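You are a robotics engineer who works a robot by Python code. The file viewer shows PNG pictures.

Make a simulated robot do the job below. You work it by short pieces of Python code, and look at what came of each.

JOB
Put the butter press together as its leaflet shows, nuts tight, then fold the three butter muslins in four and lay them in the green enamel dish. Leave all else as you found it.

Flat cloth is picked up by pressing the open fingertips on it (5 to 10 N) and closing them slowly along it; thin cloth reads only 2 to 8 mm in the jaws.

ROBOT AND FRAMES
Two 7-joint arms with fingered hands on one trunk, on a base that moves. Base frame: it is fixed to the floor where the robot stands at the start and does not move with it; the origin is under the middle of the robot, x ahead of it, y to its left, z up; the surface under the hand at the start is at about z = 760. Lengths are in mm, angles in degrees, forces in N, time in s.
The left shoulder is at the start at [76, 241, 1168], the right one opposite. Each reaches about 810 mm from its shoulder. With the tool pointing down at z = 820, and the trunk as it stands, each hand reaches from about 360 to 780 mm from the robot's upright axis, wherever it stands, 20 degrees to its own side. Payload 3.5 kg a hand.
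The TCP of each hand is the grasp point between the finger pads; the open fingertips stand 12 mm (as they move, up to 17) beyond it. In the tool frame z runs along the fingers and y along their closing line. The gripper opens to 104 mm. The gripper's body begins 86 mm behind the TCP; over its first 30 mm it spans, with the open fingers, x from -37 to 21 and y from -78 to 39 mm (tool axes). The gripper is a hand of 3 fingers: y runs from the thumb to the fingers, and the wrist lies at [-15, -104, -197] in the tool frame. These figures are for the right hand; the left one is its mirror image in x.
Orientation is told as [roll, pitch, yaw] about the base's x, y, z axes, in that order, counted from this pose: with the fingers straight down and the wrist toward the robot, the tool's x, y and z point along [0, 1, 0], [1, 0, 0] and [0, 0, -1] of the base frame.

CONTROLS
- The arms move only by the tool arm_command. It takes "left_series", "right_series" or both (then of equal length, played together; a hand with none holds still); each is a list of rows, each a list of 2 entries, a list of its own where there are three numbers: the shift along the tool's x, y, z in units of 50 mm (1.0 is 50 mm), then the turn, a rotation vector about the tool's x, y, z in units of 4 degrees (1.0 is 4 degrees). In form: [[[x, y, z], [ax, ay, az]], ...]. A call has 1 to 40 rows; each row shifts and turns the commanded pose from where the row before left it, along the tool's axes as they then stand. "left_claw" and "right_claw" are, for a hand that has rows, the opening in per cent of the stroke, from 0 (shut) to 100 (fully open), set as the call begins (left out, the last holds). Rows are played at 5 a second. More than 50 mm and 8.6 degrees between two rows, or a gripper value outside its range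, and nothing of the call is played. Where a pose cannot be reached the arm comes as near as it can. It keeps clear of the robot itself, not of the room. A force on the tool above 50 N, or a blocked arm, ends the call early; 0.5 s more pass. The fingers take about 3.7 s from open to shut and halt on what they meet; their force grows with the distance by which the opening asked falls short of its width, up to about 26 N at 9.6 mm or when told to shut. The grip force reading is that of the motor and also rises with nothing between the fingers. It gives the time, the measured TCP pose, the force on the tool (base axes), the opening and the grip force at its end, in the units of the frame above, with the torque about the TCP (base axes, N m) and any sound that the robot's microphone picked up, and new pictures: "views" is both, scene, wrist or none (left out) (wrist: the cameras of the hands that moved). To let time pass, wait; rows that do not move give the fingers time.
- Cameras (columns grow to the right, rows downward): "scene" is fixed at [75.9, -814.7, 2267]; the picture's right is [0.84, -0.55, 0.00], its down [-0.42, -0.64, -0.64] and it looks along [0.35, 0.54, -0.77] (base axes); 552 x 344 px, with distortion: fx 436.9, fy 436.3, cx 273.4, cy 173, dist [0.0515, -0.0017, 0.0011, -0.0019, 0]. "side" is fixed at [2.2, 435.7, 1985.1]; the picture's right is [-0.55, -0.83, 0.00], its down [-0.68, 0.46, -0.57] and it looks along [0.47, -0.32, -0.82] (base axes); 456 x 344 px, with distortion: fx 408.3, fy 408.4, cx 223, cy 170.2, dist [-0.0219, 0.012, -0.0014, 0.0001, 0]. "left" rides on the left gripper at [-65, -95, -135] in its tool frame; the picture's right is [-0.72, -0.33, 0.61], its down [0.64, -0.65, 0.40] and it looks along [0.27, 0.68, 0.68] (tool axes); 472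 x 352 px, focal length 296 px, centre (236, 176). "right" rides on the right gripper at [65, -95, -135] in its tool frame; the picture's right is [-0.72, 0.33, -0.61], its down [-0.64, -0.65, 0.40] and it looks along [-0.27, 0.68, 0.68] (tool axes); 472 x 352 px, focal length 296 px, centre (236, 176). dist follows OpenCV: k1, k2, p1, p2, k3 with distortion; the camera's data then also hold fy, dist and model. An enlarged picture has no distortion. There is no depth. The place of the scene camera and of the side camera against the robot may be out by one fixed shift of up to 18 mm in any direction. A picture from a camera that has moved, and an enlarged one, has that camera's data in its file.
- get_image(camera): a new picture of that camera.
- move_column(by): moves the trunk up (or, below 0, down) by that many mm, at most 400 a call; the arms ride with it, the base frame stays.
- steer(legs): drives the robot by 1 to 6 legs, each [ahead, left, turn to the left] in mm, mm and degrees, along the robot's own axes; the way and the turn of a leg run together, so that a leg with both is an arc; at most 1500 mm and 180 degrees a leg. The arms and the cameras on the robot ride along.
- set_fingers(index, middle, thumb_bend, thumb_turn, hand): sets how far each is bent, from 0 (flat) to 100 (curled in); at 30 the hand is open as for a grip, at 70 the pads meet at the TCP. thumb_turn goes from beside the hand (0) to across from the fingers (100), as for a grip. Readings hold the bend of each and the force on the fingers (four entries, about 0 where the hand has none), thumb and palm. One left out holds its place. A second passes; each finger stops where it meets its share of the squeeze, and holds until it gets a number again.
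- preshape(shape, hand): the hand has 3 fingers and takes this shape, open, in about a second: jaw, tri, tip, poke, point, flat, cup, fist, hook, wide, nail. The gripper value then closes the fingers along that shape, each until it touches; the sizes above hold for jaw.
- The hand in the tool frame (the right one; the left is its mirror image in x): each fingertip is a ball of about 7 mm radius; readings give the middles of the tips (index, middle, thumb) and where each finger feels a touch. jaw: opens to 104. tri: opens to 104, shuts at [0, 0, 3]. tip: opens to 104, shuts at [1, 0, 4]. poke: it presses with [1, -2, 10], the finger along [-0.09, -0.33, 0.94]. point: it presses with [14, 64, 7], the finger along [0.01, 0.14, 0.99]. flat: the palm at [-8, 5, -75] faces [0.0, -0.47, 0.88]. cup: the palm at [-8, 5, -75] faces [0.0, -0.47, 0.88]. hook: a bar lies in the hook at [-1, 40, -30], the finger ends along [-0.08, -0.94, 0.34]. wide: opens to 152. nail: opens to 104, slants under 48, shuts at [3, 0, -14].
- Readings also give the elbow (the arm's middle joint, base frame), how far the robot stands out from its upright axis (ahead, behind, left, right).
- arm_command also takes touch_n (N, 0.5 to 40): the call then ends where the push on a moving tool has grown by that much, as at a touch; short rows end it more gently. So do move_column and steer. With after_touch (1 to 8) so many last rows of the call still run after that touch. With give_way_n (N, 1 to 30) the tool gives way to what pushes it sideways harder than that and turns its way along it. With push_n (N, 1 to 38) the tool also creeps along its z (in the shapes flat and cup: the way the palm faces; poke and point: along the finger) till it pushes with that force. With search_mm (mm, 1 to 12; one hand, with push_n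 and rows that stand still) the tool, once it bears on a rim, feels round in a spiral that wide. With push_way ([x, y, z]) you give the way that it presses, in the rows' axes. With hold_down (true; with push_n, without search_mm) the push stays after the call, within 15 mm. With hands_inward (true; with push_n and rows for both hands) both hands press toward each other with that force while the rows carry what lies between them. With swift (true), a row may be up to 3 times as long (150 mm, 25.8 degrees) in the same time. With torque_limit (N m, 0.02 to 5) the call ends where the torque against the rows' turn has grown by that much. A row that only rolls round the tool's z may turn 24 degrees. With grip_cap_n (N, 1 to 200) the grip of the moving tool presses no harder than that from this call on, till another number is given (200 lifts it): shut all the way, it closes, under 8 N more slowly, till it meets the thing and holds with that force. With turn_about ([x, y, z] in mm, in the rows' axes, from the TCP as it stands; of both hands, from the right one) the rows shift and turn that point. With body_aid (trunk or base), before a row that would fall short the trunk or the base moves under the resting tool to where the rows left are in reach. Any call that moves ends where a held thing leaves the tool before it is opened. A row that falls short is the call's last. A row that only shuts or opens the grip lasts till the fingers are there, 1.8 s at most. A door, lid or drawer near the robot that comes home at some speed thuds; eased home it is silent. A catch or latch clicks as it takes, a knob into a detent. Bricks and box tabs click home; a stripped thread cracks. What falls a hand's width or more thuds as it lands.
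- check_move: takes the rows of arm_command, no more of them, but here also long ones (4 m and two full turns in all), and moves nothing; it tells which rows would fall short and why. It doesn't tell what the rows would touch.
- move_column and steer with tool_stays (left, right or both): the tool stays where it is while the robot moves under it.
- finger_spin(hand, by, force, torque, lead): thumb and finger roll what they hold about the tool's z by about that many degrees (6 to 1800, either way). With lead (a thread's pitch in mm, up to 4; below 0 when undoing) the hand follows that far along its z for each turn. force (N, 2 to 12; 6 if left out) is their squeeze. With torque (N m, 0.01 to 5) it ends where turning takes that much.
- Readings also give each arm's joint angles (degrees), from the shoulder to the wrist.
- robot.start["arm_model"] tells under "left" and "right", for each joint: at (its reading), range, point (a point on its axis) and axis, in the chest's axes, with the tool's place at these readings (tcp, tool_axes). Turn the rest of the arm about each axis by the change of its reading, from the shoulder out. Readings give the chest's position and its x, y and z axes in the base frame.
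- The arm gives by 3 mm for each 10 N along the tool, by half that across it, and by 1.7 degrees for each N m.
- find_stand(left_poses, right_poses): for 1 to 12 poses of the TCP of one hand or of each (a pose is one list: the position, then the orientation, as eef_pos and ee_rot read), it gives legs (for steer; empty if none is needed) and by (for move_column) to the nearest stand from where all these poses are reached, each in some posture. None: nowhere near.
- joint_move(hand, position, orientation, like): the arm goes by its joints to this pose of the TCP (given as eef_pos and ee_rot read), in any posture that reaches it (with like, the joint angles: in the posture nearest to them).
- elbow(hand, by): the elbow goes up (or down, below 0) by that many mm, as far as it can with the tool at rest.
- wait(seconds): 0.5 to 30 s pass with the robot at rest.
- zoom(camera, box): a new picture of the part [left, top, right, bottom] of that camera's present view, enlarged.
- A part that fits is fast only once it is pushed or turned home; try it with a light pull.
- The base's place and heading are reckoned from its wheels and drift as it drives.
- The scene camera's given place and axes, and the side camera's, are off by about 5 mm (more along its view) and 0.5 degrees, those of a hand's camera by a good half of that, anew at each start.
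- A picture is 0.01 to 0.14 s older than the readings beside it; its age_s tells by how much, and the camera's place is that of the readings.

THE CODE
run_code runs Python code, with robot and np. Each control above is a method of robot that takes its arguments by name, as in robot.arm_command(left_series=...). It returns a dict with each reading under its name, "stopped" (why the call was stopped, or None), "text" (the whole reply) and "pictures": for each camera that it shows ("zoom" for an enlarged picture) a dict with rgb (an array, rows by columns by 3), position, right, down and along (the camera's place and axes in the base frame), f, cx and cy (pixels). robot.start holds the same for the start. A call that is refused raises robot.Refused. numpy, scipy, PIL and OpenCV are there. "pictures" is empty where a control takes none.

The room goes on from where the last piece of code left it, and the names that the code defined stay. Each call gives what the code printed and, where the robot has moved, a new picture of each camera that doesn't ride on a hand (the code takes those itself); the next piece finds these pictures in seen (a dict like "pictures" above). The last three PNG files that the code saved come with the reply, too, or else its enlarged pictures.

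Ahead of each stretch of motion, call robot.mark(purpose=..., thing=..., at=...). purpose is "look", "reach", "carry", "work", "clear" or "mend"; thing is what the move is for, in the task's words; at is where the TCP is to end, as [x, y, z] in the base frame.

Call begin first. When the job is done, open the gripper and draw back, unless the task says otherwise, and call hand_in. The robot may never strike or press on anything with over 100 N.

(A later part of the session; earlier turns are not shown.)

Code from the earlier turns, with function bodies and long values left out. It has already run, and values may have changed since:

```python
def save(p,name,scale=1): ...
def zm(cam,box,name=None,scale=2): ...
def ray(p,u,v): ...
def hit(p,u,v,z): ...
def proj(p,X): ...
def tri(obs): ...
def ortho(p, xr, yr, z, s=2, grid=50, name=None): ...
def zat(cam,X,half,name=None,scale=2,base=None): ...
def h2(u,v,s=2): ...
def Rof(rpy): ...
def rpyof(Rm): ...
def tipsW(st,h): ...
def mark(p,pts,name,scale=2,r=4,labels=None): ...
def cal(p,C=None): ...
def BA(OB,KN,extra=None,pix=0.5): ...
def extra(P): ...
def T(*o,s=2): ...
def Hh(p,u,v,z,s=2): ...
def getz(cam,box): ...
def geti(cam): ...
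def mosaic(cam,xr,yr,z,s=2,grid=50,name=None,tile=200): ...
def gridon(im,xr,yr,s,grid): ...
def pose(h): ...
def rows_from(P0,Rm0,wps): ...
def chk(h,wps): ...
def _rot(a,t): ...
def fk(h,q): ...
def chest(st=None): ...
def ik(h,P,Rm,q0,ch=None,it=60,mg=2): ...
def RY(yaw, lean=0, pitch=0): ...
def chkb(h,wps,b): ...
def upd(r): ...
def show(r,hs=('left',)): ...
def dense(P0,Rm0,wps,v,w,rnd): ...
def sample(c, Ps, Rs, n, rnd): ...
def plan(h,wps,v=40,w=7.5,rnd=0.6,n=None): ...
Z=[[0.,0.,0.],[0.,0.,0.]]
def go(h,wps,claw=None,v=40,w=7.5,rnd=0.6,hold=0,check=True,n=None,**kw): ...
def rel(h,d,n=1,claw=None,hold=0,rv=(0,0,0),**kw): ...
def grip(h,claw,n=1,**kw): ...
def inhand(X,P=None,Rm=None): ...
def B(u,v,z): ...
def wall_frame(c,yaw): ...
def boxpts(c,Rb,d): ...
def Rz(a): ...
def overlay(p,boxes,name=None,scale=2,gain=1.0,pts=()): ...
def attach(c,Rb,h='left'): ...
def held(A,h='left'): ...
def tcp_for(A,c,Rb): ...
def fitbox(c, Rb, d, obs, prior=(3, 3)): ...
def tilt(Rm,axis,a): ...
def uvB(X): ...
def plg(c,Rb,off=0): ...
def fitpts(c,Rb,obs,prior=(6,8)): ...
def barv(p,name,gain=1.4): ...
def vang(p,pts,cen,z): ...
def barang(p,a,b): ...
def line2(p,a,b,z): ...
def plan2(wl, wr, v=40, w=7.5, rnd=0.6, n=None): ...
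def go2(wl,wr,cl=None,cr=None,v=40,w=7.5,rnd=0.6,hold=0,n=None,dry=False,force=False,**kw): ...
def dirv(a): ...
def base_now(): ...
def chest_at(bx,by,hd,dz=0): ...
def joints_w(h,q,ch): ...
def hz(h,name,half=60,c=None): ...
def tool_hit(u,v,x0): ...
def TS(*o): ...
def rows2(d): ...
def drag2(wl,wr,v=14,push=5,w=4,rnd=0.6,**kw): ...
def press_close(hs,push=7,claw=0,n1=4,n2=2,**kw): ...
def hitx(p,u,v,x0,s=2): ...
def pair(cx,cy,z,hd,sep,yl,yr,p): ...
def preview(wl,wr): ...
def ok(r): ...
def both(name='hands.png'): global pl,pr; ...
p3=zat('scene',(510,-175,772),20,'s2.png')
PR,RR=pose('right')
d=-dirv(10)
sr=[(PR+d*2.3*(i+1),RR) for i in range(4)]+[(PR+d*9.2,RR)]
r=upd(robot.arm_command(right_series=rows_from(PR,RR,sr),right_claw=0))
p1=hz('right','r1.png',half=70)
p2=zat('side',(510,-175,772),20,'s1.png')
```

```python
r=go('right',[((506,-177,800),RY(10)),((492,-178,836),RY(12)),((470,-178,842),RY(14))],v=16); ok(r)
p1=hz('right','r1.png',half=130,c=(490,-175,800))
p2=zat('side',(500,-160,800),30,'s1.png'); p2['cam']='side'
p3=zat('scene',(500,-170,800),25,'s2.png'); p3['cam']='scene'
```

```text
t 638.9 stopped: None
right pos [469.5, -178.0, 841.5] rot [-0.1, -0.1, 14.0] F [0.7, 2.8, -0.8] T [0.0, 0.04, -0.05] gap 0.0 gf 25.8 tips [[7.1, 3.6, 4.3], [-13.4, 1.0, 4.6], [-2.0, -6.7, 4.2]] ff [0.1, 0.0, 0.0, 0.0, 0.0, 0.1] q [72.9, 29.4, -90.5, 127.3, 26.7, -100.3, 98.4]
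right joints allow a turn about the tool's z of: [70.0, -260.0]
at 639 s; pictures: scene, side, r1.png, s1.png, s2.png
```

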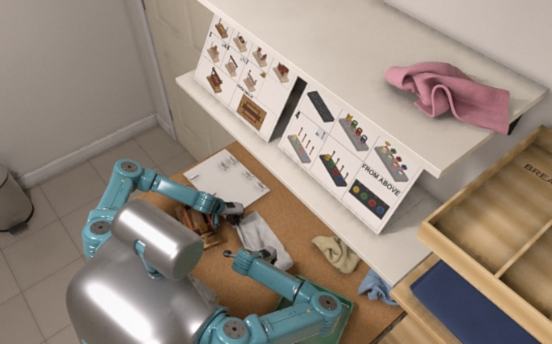

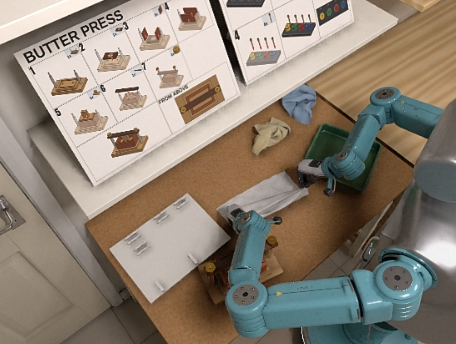

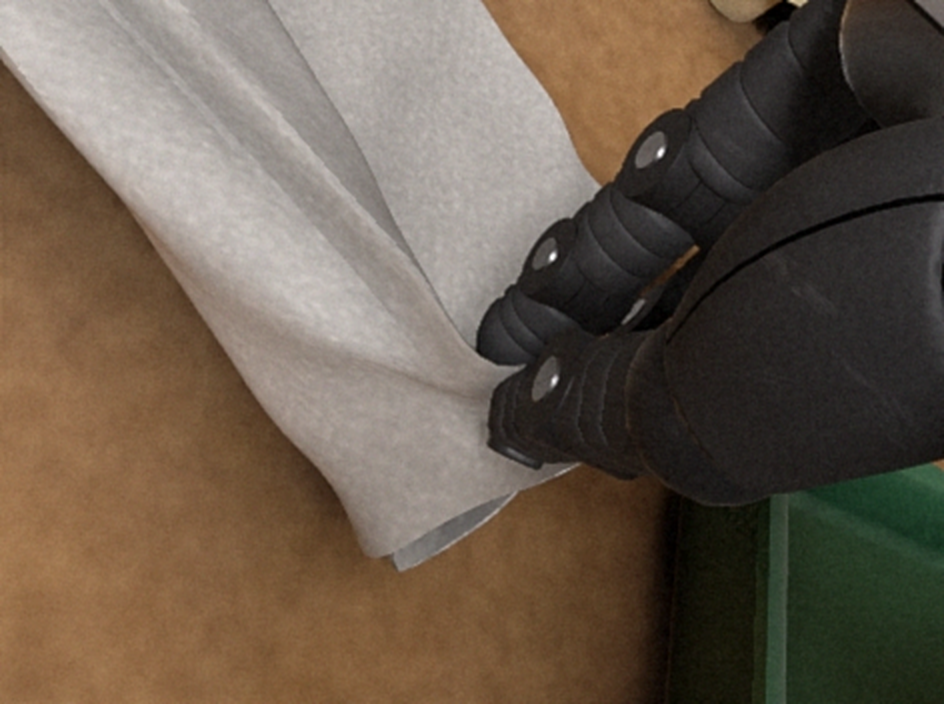

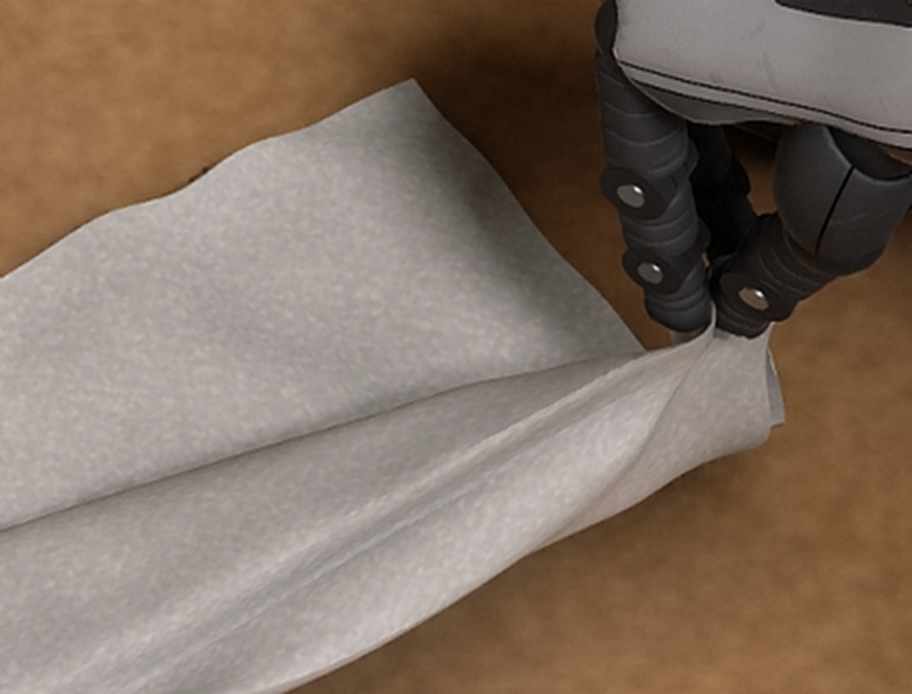

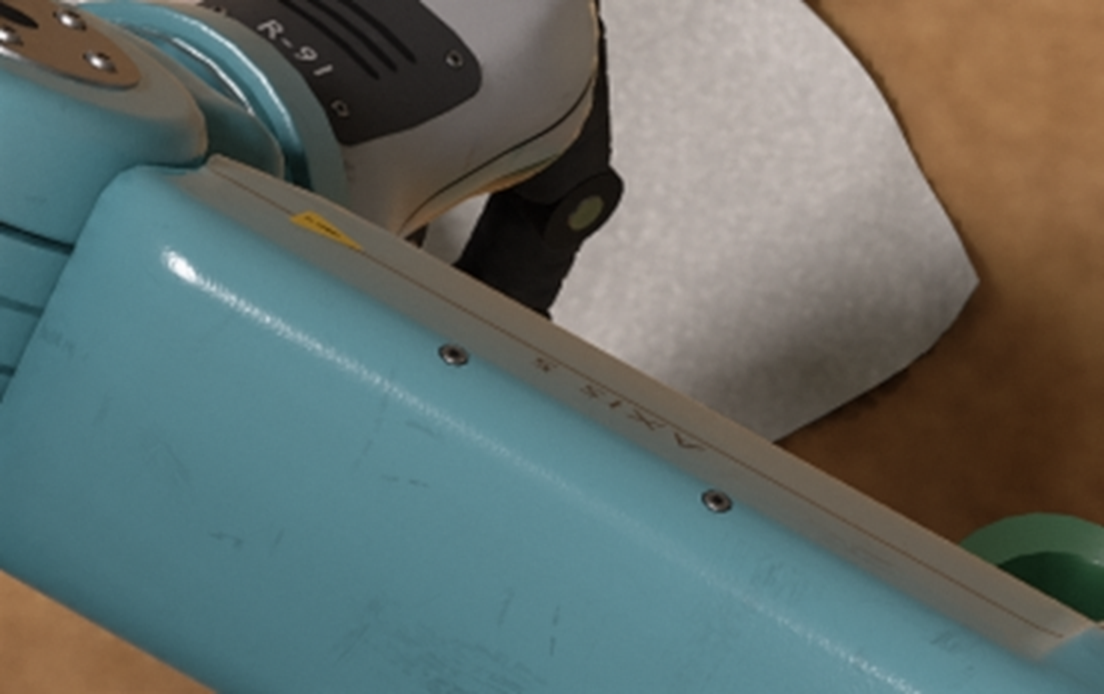

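```python
r=go('right',[((442,-172,822),RY(18)),((418,-166,790),RY(22)),((412,-165,780),RY(22))],v=16); ok(r)
p1=hz('right','r1.png',half=150,c=(450,-150,780))
p2=zat('side',(470,-150,780),32,'s1.png'); p2['cam']='side'
```

```text
t 640.8 stopped: None
right pos [412.7, -163.9, 781.4] rot [0.1, -0.1, 21.9] F [1.6, 1.1, 4.7] T [-0.04, 0.06, 0.02] gap 0.0 gf 25.8 tips [[7.1, 3.6, 4.3], [-13.4, 1.0, 4.6], [-2.7, -5.1, 4.3]] ff [0.0, 0.1, 0.0, 0.1, 0.0, 0.0] q [66.5, 24.8, -100.4, 126.0, 15.2, -96.4, 100.1]
right joints allow a turn about the tool's z of: [70.0, -90.0]
at 641 s; pictures: scene, side, r1.png, s1.png
```

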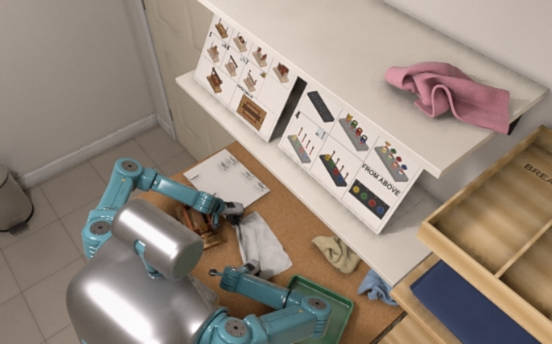

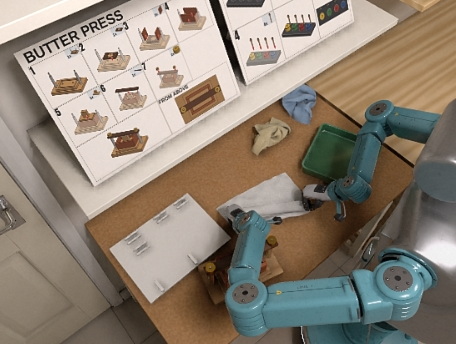

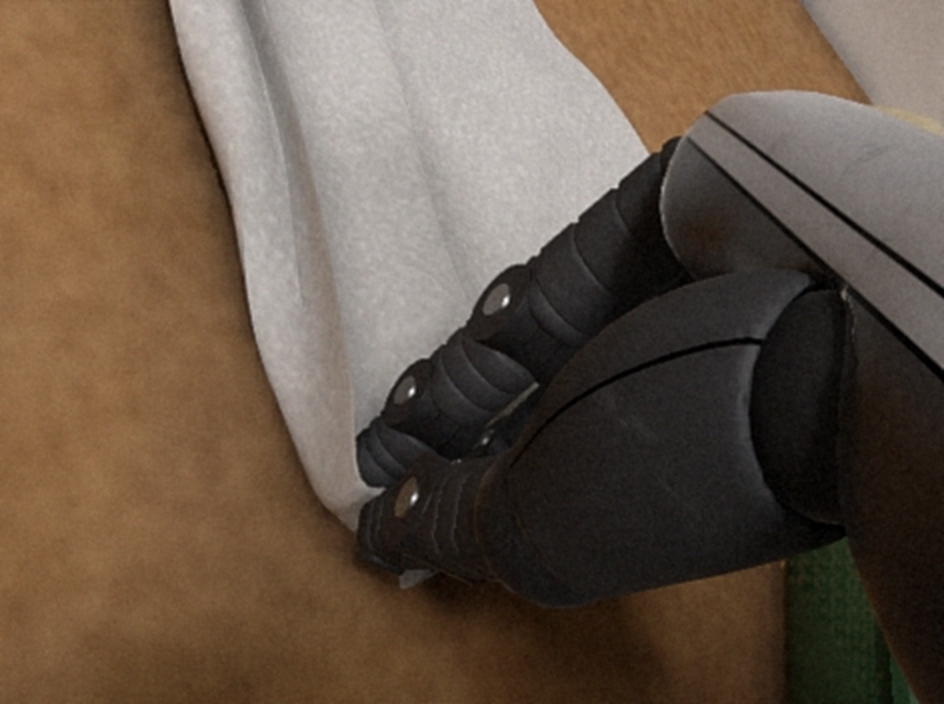

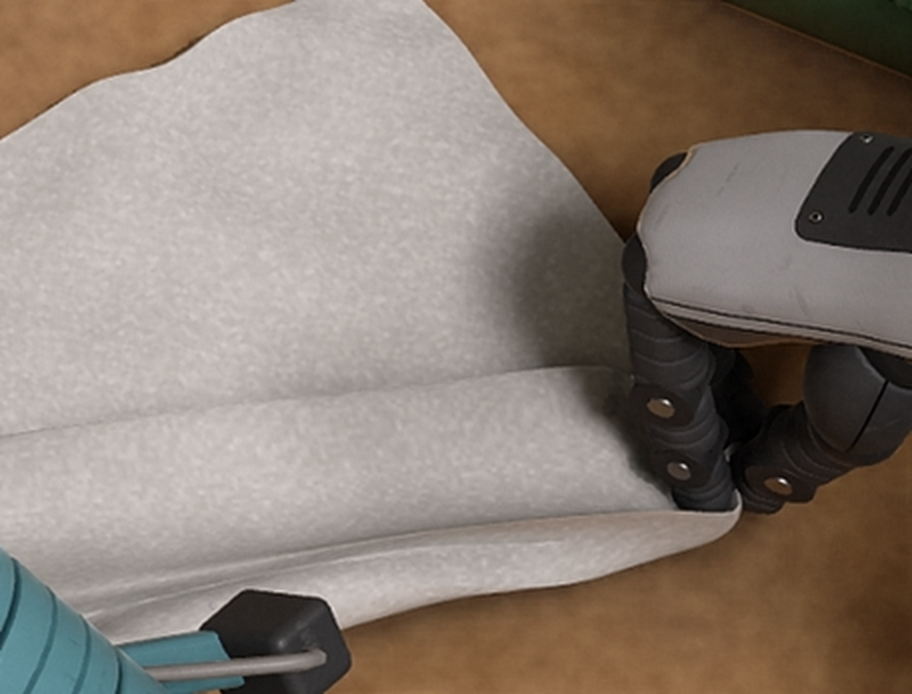

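```python
PR,RR=pose('right')
sr=[(PR,RR),(PR,RR),(PR,RR),(PR+[0,0,5],RR),(PR+[3,-3,16],RR),(PR+[12,-14,30],RY(24)),(PR+[26,-32,42],RY(28))]
r=upd(robot.arm_command(right_series=rows_from(PR,RR,sr),right_claw=28)); show(r,('right',))
p1=hz('right','r1.png',half=95,c=(445,-175,772))
p2=zat('side',(450,-170,772),22,'s1.png'); p2['cam']='side'
a=mosaic('side',(360,640),(-240,140),762,s=2.5,grid=50,name='m_side.png')
```

```text
t 644.1 stopped: None
right pos [437.8, -196.7, 822.5] rot [0.1, -0.1, 28.0] F [-0.2, 1.1, 0.2] T [-0.17, -0.01, -0.08] gap 31.0 gf 0.0 tips [[6.2, 22.2, 4.2], [-11.3, 22.0, 3.7], [0.6, -22.7, 2.6]] ff [0.1, 0.1, 0.0, 0.0, 0.1, 0.0] q [71.9, 36.1, -96.8, 134.5, 20.9, -90.5, 91.4]
right joints allow a turn about the tool's z of: [70.0, -70.0]
at 644 s; pictures: scene, side, r1.png, s1.png, m_side.png
```

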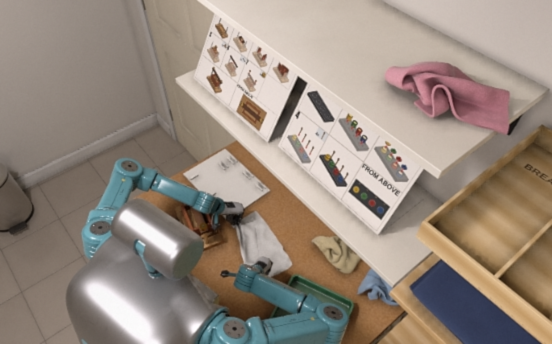

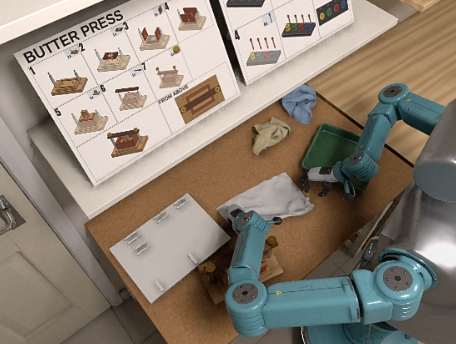

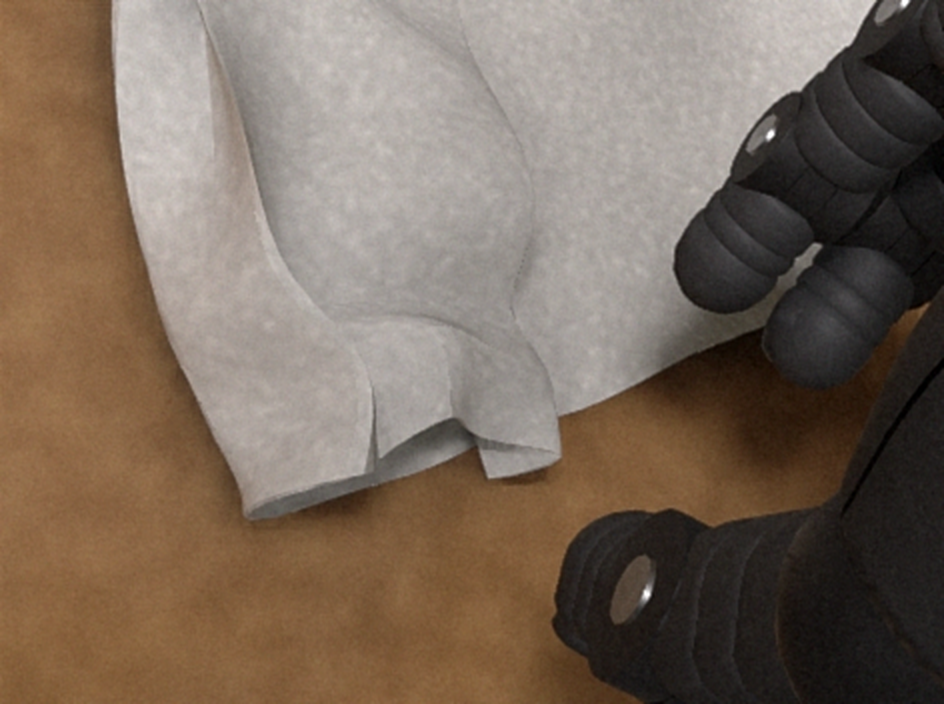

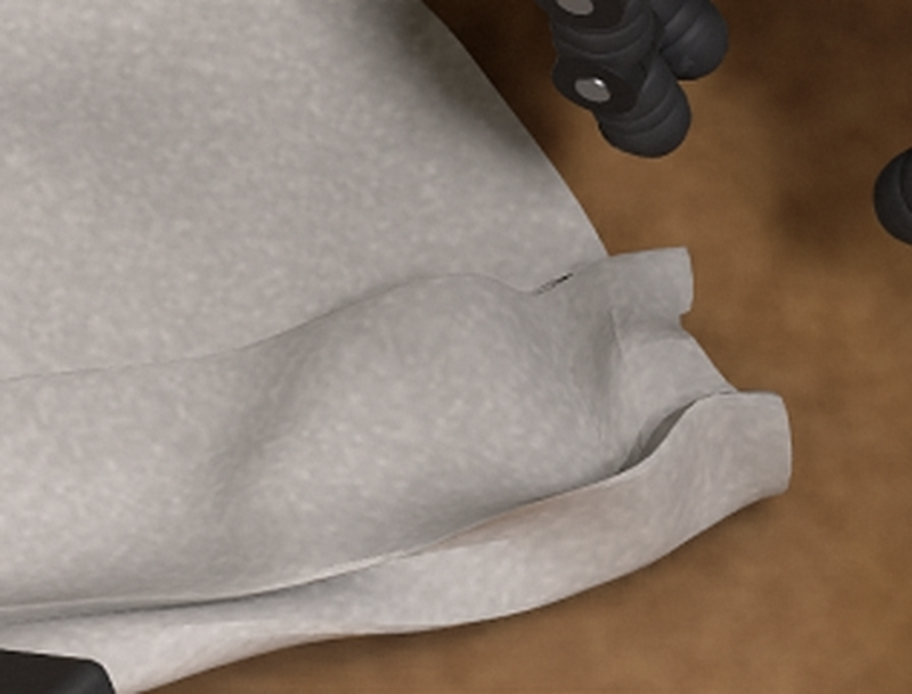

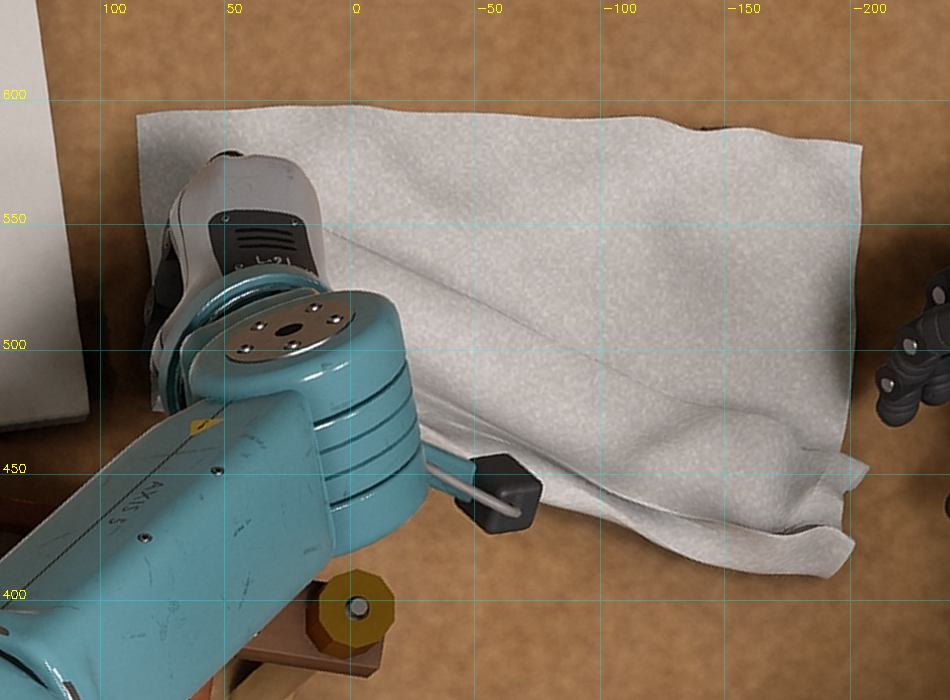

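```python
for nm,a_,b_ in [('hemfold',(560,455),(688,249)),('tip',(487,478),(690,312)),('wave',(455,418),(682,330)),('valley',(378,458),(735,392)),('crest',(372,468),(780,397)),('nose',(248,518),(787,490)),('notch',(512,305),(535,293)),('bump',(530,200),(450,274))]:
    print(nm,TS((p1,*a_),(p2,*b_)))
print(Hh(p1,556,415,762),Hh(p1,700,352,762))
b=mosaic('scene',(400,640),(-100,140),762,s=3,grid=50,name='m_scene.png')
```

```text
hemfold (array([ 447.3, -194.2,  775.9]), array([0.2, 0.2]))
tip (array([ 441.6, -192.1,  765.1]), array([0.1, 0.1]))
wave (array([ 435.1, -182.4,  776.7]), array([0.4, 0.4]))
valley (array([ 421.5, -182. ,  777.1]), array([0.1, 0.1]))
crest (array([ 414. , -182.6,  787.1]), array([0.7, 0.7]))
nose (array([ 405.2, -180.7,  770.2]), array([0.2, 0.2]))
notch (array([ 457.3, -171.1,  768.8]), array([0., 0.]))
bump (array([ 465.1, -158.1,  775.5]), array([0.3, 0.3]))
[ 459.6 -189.4  762. ] [ 491.8 -192.5  762. ]
at 644 s; pictures: m_scene.png
```

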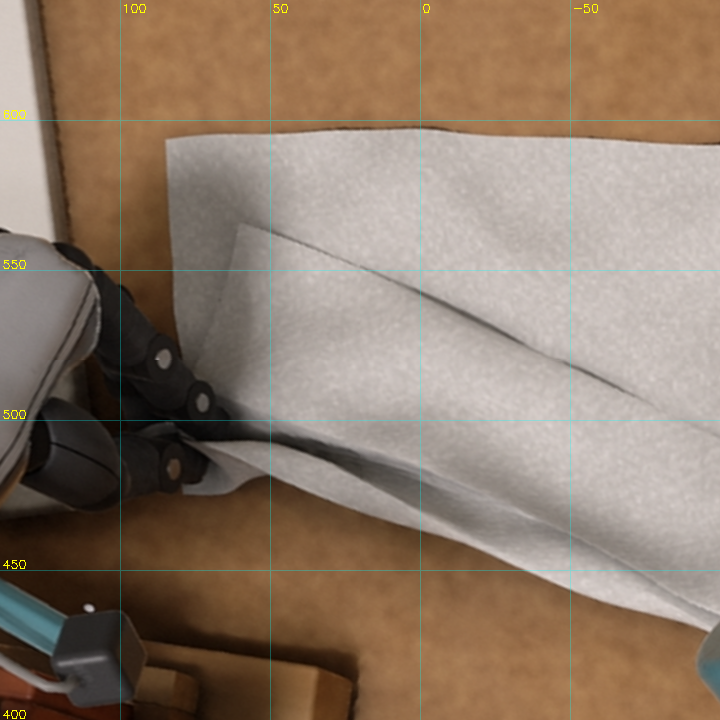

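```python
robot.mark(purpose='mend',thing='grey butter muslin',at=[442,-177,775])
r=go('right',[((447,-181,806),RY(8)),((448,-177,794),RY(2)),((448,-177,775),RY(2))],claw=25,v=16); ok(r)
p0=hz('right','r0.png',half=70)
PR,RR=pose('right'); d=-dirv(2)
sr=[(PR+d*1.6*(i+1),RR) for i in range(4)]+[(PR+d*6.4,RR)]
r=upd(robot.arm_command(right_series=rows_from(PR,RR,sr),right_claw=0)); show(r,('right',))
p1=hz('right','r1.png',half=70)
p2=zat('side',(450,-175,772),20,'s1.png'); p2['cam']='side'
```

```text
t 646.1 stopped: None
right pos [448.5, -177.4, 774.5] rot [-0.2, 0.1, 2.1] F [0.0, 0.3, 1.1] T [-0.05, 0.06, -0.01] gap 27.5 gf 0.1 tips [[5.8, 19.7, 3.6], [-10.9, 19.8, 3.9], [0.5, -21.1, 3.0]] ff [0.0, 0.0, 0.0, 0.0, 0.0, 0.0] q [64.1, 23.2, -95.2, 119.0, 18.2, -104.6, 110.5]
right joints allow a turn about the tool's z of: [60.0, -100.0]
t 647.6 stopped: None
right pos [442.4, -177.7, 774.8] rot [-0.2, 0.1, 2.2] F [0.1, 1.0, 0.8] T [-0.13, 0.08, -0.05] gap 0.0 gf 0.0 tips [[6.3, 3.6, 4.3], [-10.6, 3.0, 4.3], [0.6, -9.7, 3.5]] ff [0.0, 0.1, 0.1, 0.0, 0.1, 0.0] q [63.7, 22.9, -95.5, 119.8, 17.8, -105.5, 110.9]
right joints allow a turn about the tool's z of: [60.0, -100.0]
at 648 s; pictures: scene, side, r0.png, r1.png, s1.png
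```

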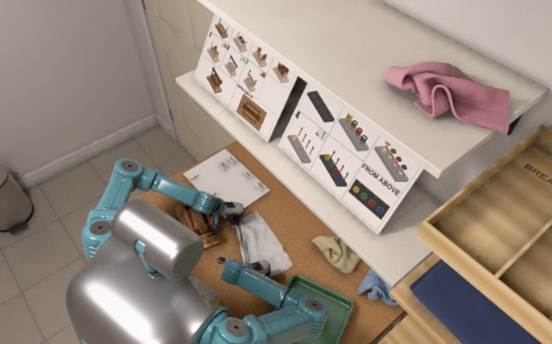

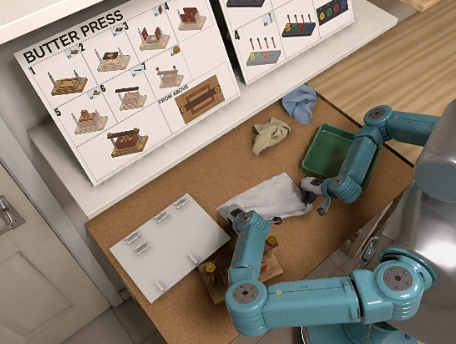

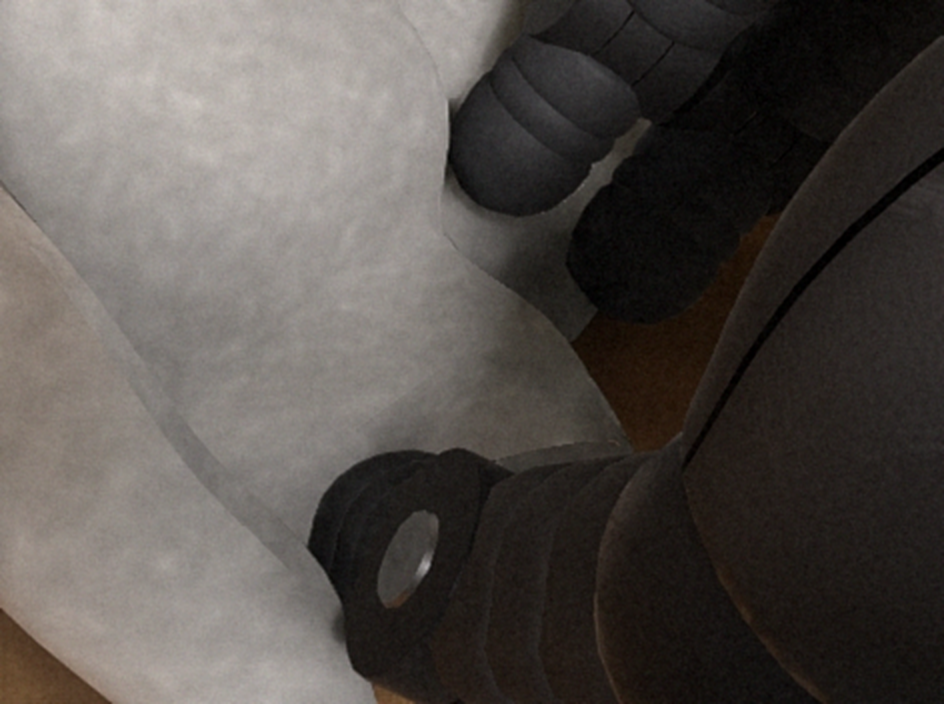

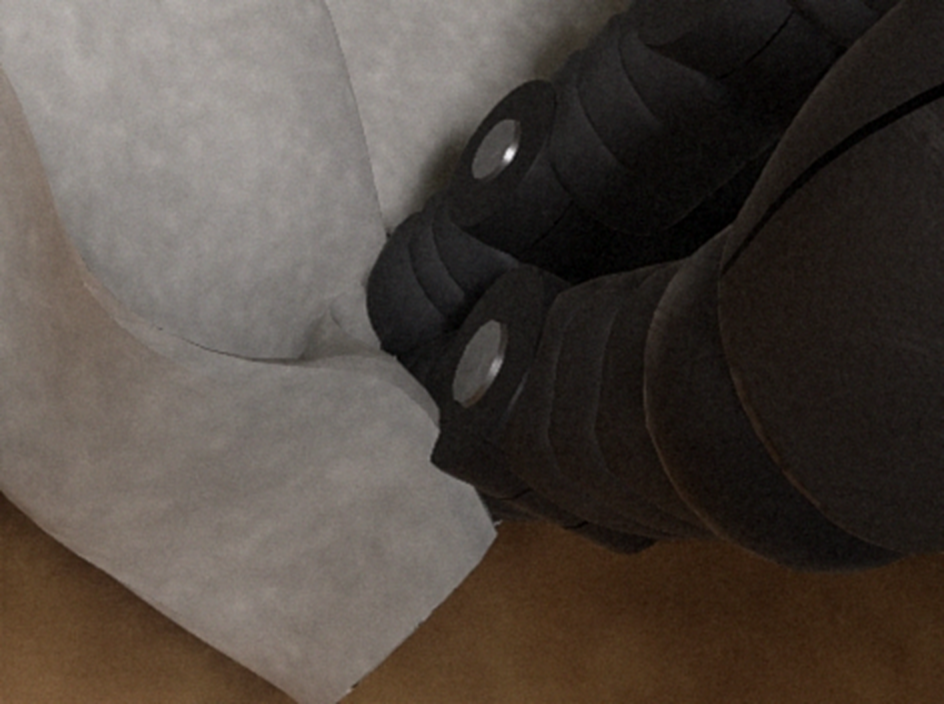

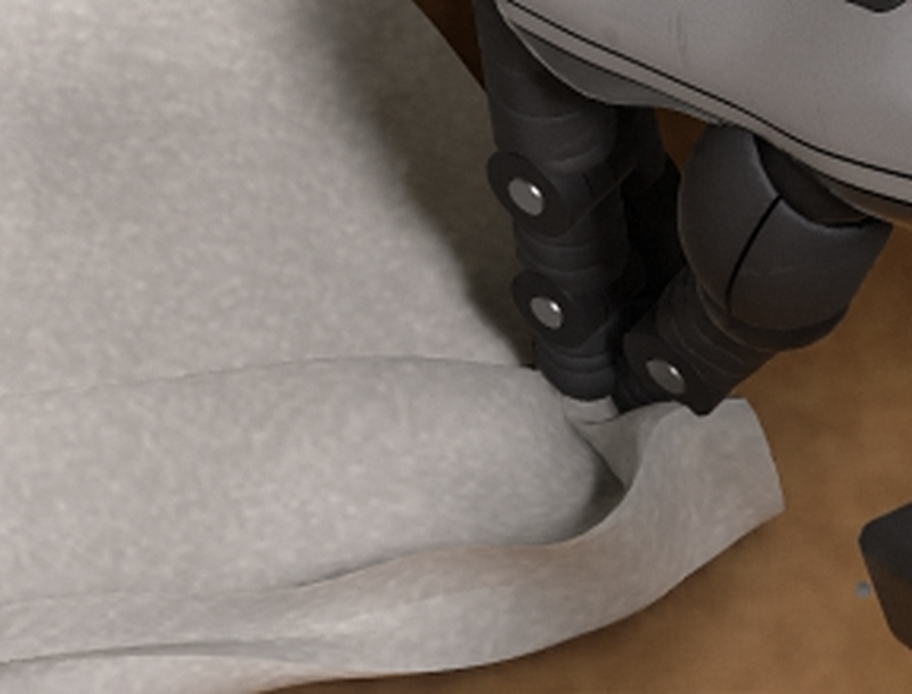

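```python
PR,RR=pose('right')
rows=[Z]+plan('right',[(PR+[2,0,18],RR),((470,-180,822),RY(4))],16,7.5,0.5,None)
r=upd(robot.arm_command(right_series=rows)); show(r,('right',))
p1=hz('right','r1.png',half=120)
p2=zat('side',(465,-165,790),26,'s1.png'); p2['cam']='side'
```

```text
t 649.9 stopped: None
right pos [469.5, -179.6, 821.4] rot [-0.1, 0.2, 3.6] F [-0.4, 1.0, 1.0] T [-0.16, 0.0, -0.09] gap 0.0 gf 25.8 tips [[6.2, -1.8, 3.7], [-12.5, 2.4, 4.4], [-2.0, -5.2, 3.2]] ff [0.0, 0.1, 0.0, 0.0, 0.0, 0.1] q [69.1, 25.8, -90.2, 123.0, 24.6, -106.0, 106.0]
right joints allow a turn about the tool's z of: [60.0, -90.0]
at 650 s; pictures: scene, side, r1.png, s1.png
```

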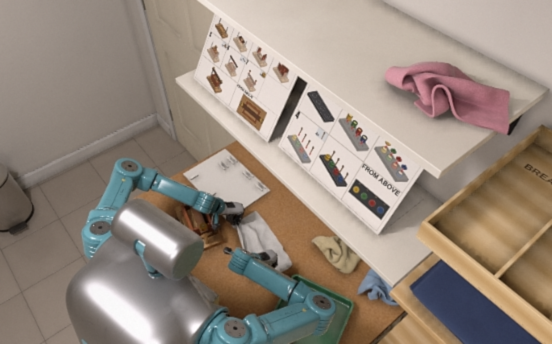

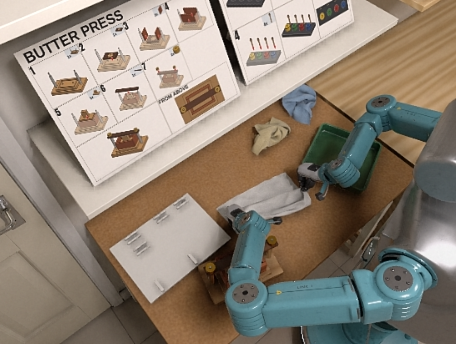

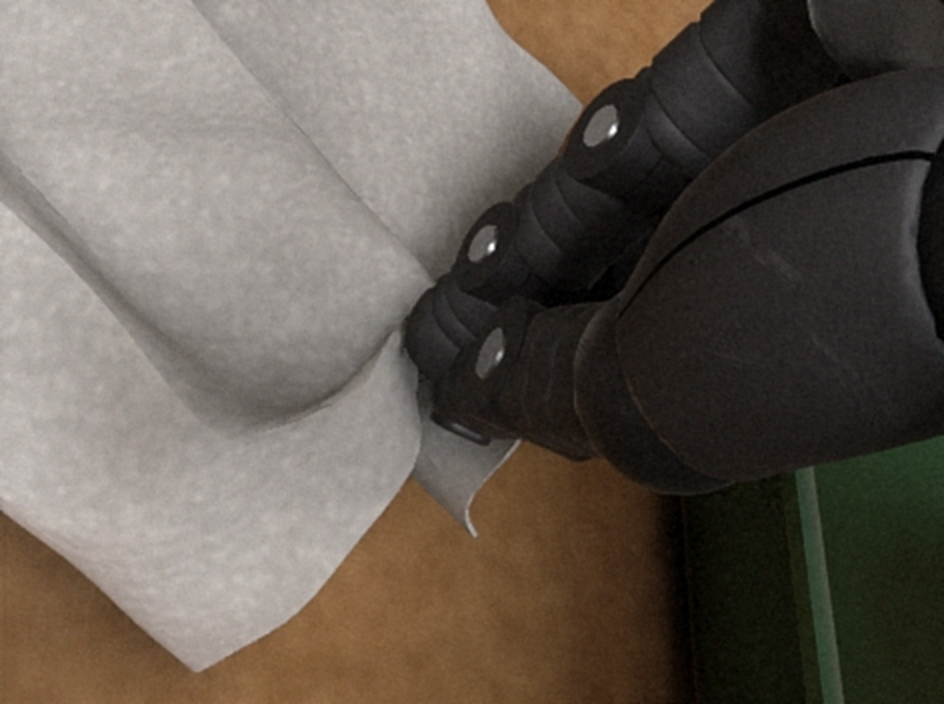

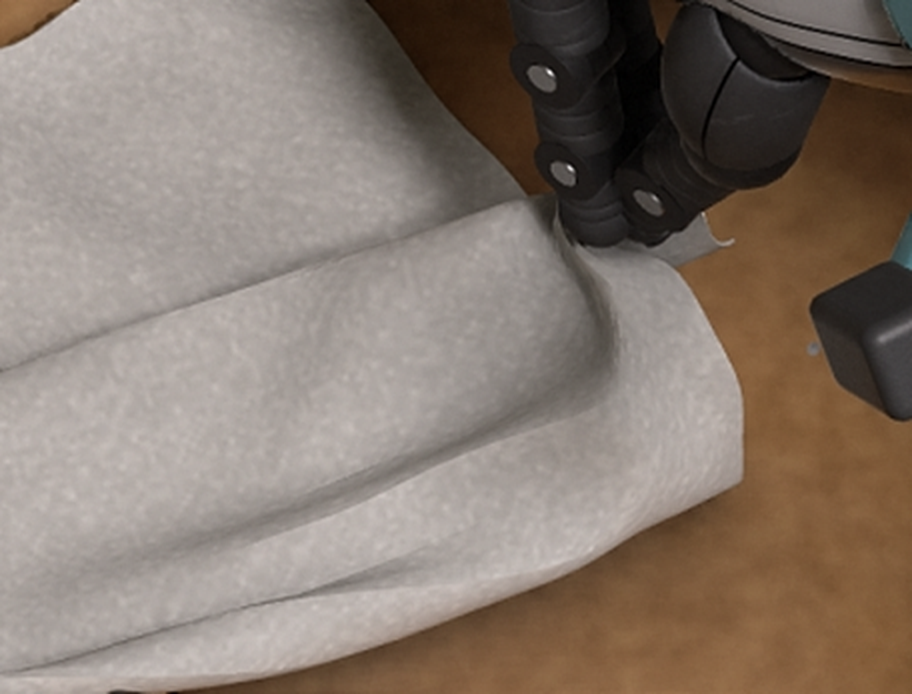

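```python
robot.mark(purpose='work',thing='grey butter muslin',at=[556,-181,780])
r=go('right',[((520,-181,822),RY(4)),((562,-181,803),RY(2)),((560,-181,788),RY(0)),((555,-181,779),RY(0))],v=16); ok(r)
p1=hz('right','r1.png',half=150)
a=mosaic('side',(400,640),(-240,140),762,s=2.5,grid=50,name='m_side.png')
b=mosaic('scene',(400,640),(-240,140),762,s=2.5,grid=50,name='m_scene.png')
```

```text
t 652.4 stopped: None
right pos [554.5, -180.2, 779.8] rot [0.1, -0.3, 0.5] F [0.1, -0.1, 0.5] T [0.01, 0.03, 0.02] gap 0.0 gf 25.6 tips [[6.2, -1.8, 3.7], [-12.5, 2.4, 4.4], [-2.0, -5.2, 3.2]] ff [0.0, 0.0, 0.0, 0.0, 0.0, 0.0] q [68.6, 27.8, -89.0, 105.7, 23.1, -90.5, 99.8]
right joints allow a turn about the tool's z of: [100.0, -80.0]
at 653 s; pictures: scene, side, r1.png, m_side.png, m_scene.png
```

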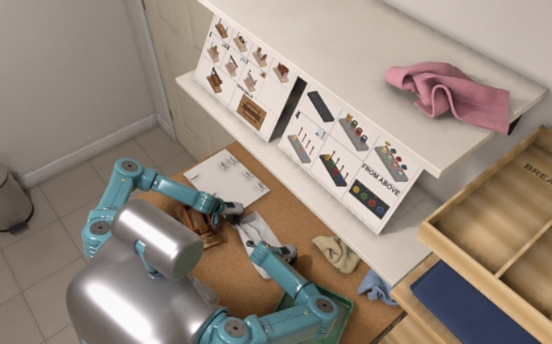

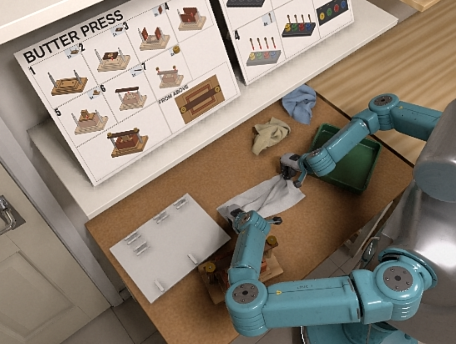

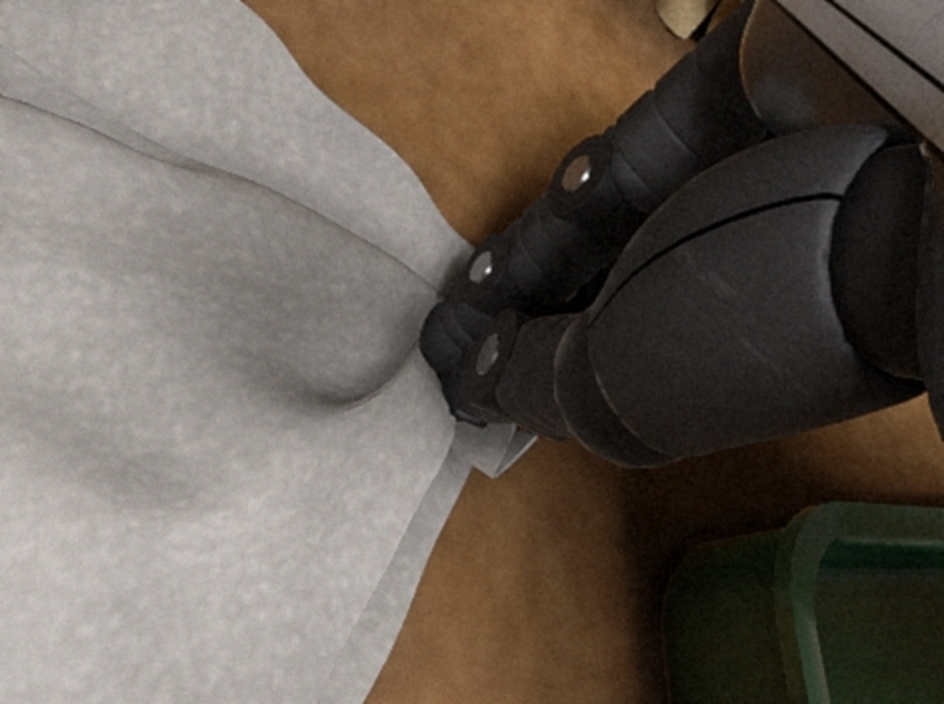

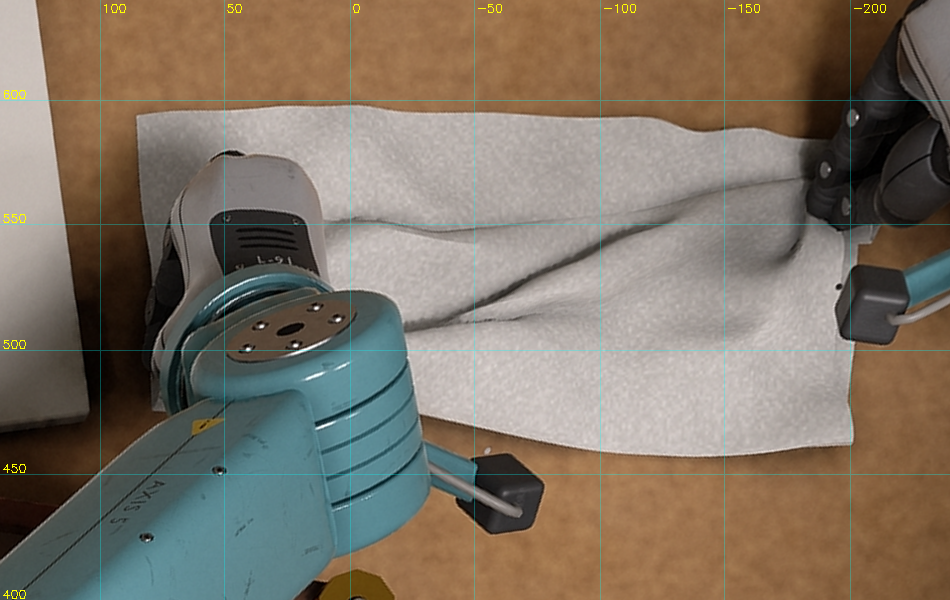

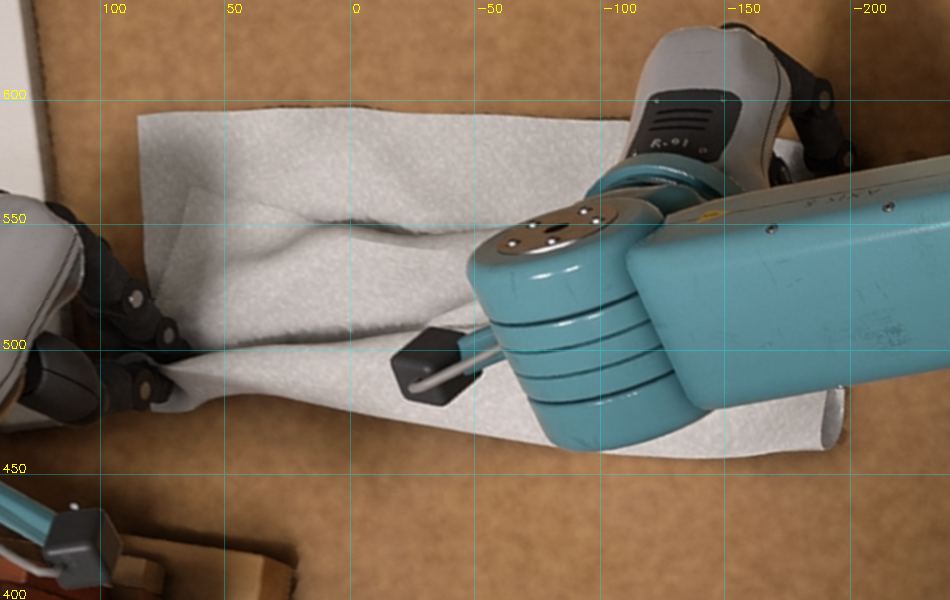

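```python
robot.mark(purpose='mend',thing='grey butter muslin',at=[548,80,808])
PL,RL=pose('left')
sl=[(PL,RL),(PL,RL),(PL,RL),(PL+[0,0,6],RL),(PL+[4,2,19],RL),(PL+[18,5,29],RY(-6)),(PL+[38,7,32],RY(-10)),(PL+[52,8,30],RY(-12))]
r=upd(robot.arm_command(left_series=rows_from(PL,RL,sl),left_claw=30)); show(r,('left',))
p4=hz('left','l1.png',half=120,c=(550,55,765))
p5=zat('scene',(545,45,765),24,'s2.png'); p5['cam']='scene'
```

```text
t 655.2 stopped: None
left pos [543.3, 87.0, 807.4] rot [0.2, 0.3, -12.0] F [-0.6, -0.8, -0.2] T [0.14, -0.07, 0.04] gap 32.8 gf 0.1 tips [[-5.8, 23.7, 3.2], [11.0, 23.0, 3.8], [0.5, -23.9, 2.8]] ff [0.0, 0.0, 0.0, 0.0, 0.1, 0.1] q [92.2, 37.9, -109.1, 90.6, 58.7, -34.9, 39.8]
left joints allow a turn about the tool's z of: [10.0, -140.0]
at 655 s; pictures: scene, side, l1.png, s2.png
```

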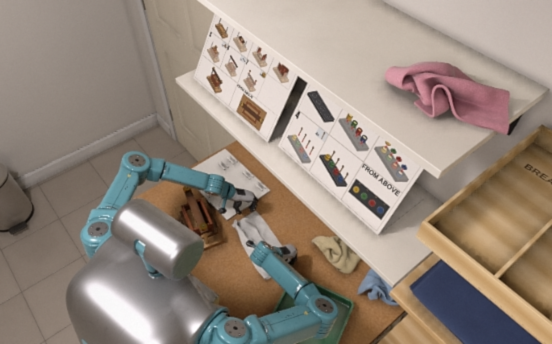

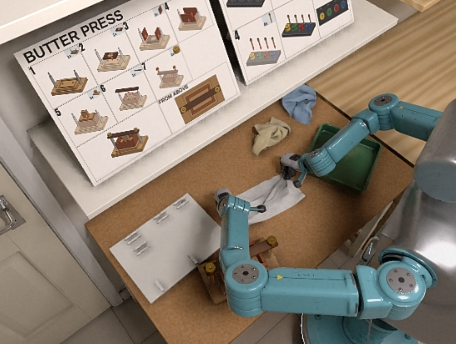

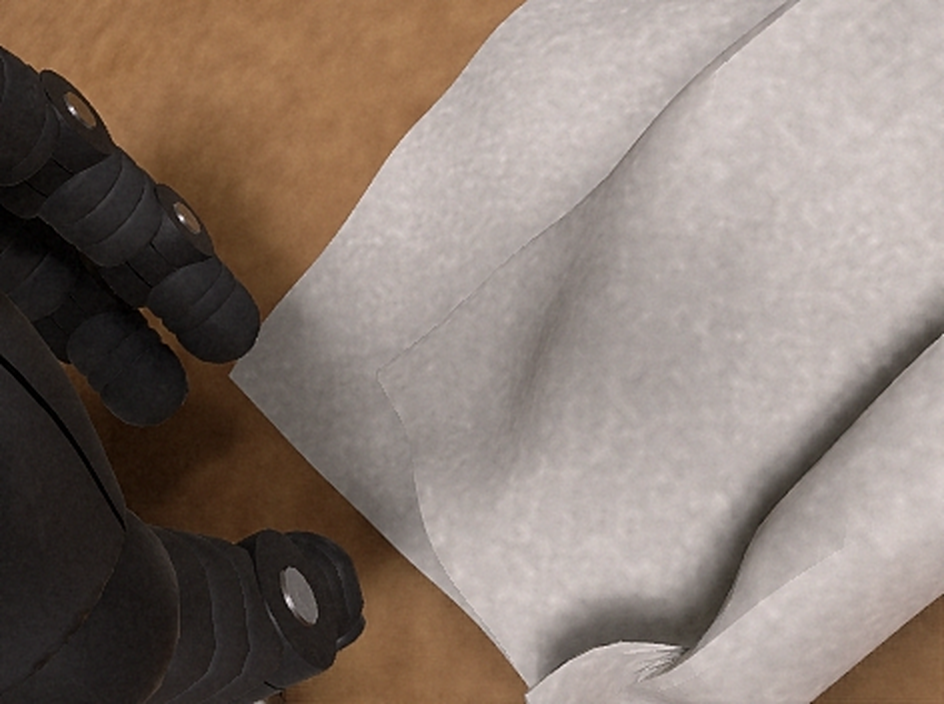

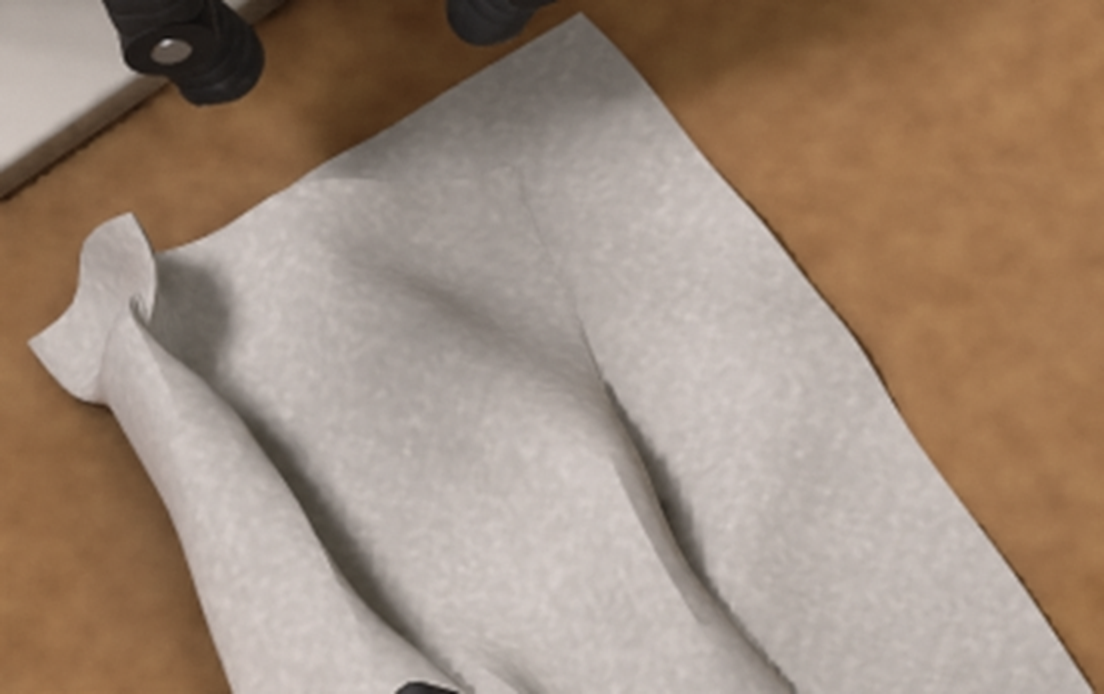

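```python
print(Hh(p4,378,375,764),Hh(p4,420,520,764),Hh(p4,231,375,762),Hh(p4,600,185,764))
r=go('left',[((541,64,795),RY(-12)),((540,60,774.5),RY(-12))],claw=13,v=16); ok(r)
r=upd(robot.arm_command(left_series=[Z]*4,push_n=4.5)); show(r,('left',)); ok(r)
p4=hz('left','l1.png',half=80)
```

```text
[562.3  69.7 764. ] [536.7  81.8 764. ] [590.6  91.8 762. ] [553.9  19.  764. ]
t 656.9 stopped: None
left pos [540.1, 58.9, 774.3] rot [0.0, -0.2, -12.0] F [0.3, 0.0, 0.0] T [0.02, 0.03, -0.02] gap 12.1 gf 0.1 tips [[-6.2, 12.4, 4.5], [10.4, 13.5, 4.2], [0.0, -13.3, 3.5]] ff [0.0, 0.0, 0.1, 0.0, 0.0, 0.0] q [87.1, 34.4, -108.6, 89.6, 49.2, -34.5, 48.1]
left joints allow a turn about the tool's z of: [10.0, -130.0]
t 658.3 stopped: None
left pos [540.6, 59.0, 772.0] rot [0.0, -0.3, -12.0] F [-0.1, -0.3, 3.4] T [0.07, 0.03, 0.01] gap 15.3 gf 0.1 tips [[-5.7, 12.6, 3.1], [10.4, 13.5, 4.2], [0.0, -15.6, 2.7]] ff [0.0, 0.1, 0.1, 0.0, 0.1, 0.0] q [86.6, 34.3, -108.5, 89.1, 48.8, -34.2, 48.1]
left_mean force: [-0.05, -0.32, 3.05] | right_mean force: [-0.63, 0.11, 0.48] | left joints allow a turn about the tool's z of: [10.0, -130.0]
at 658 s; pictures: scene, side, l1.png
```

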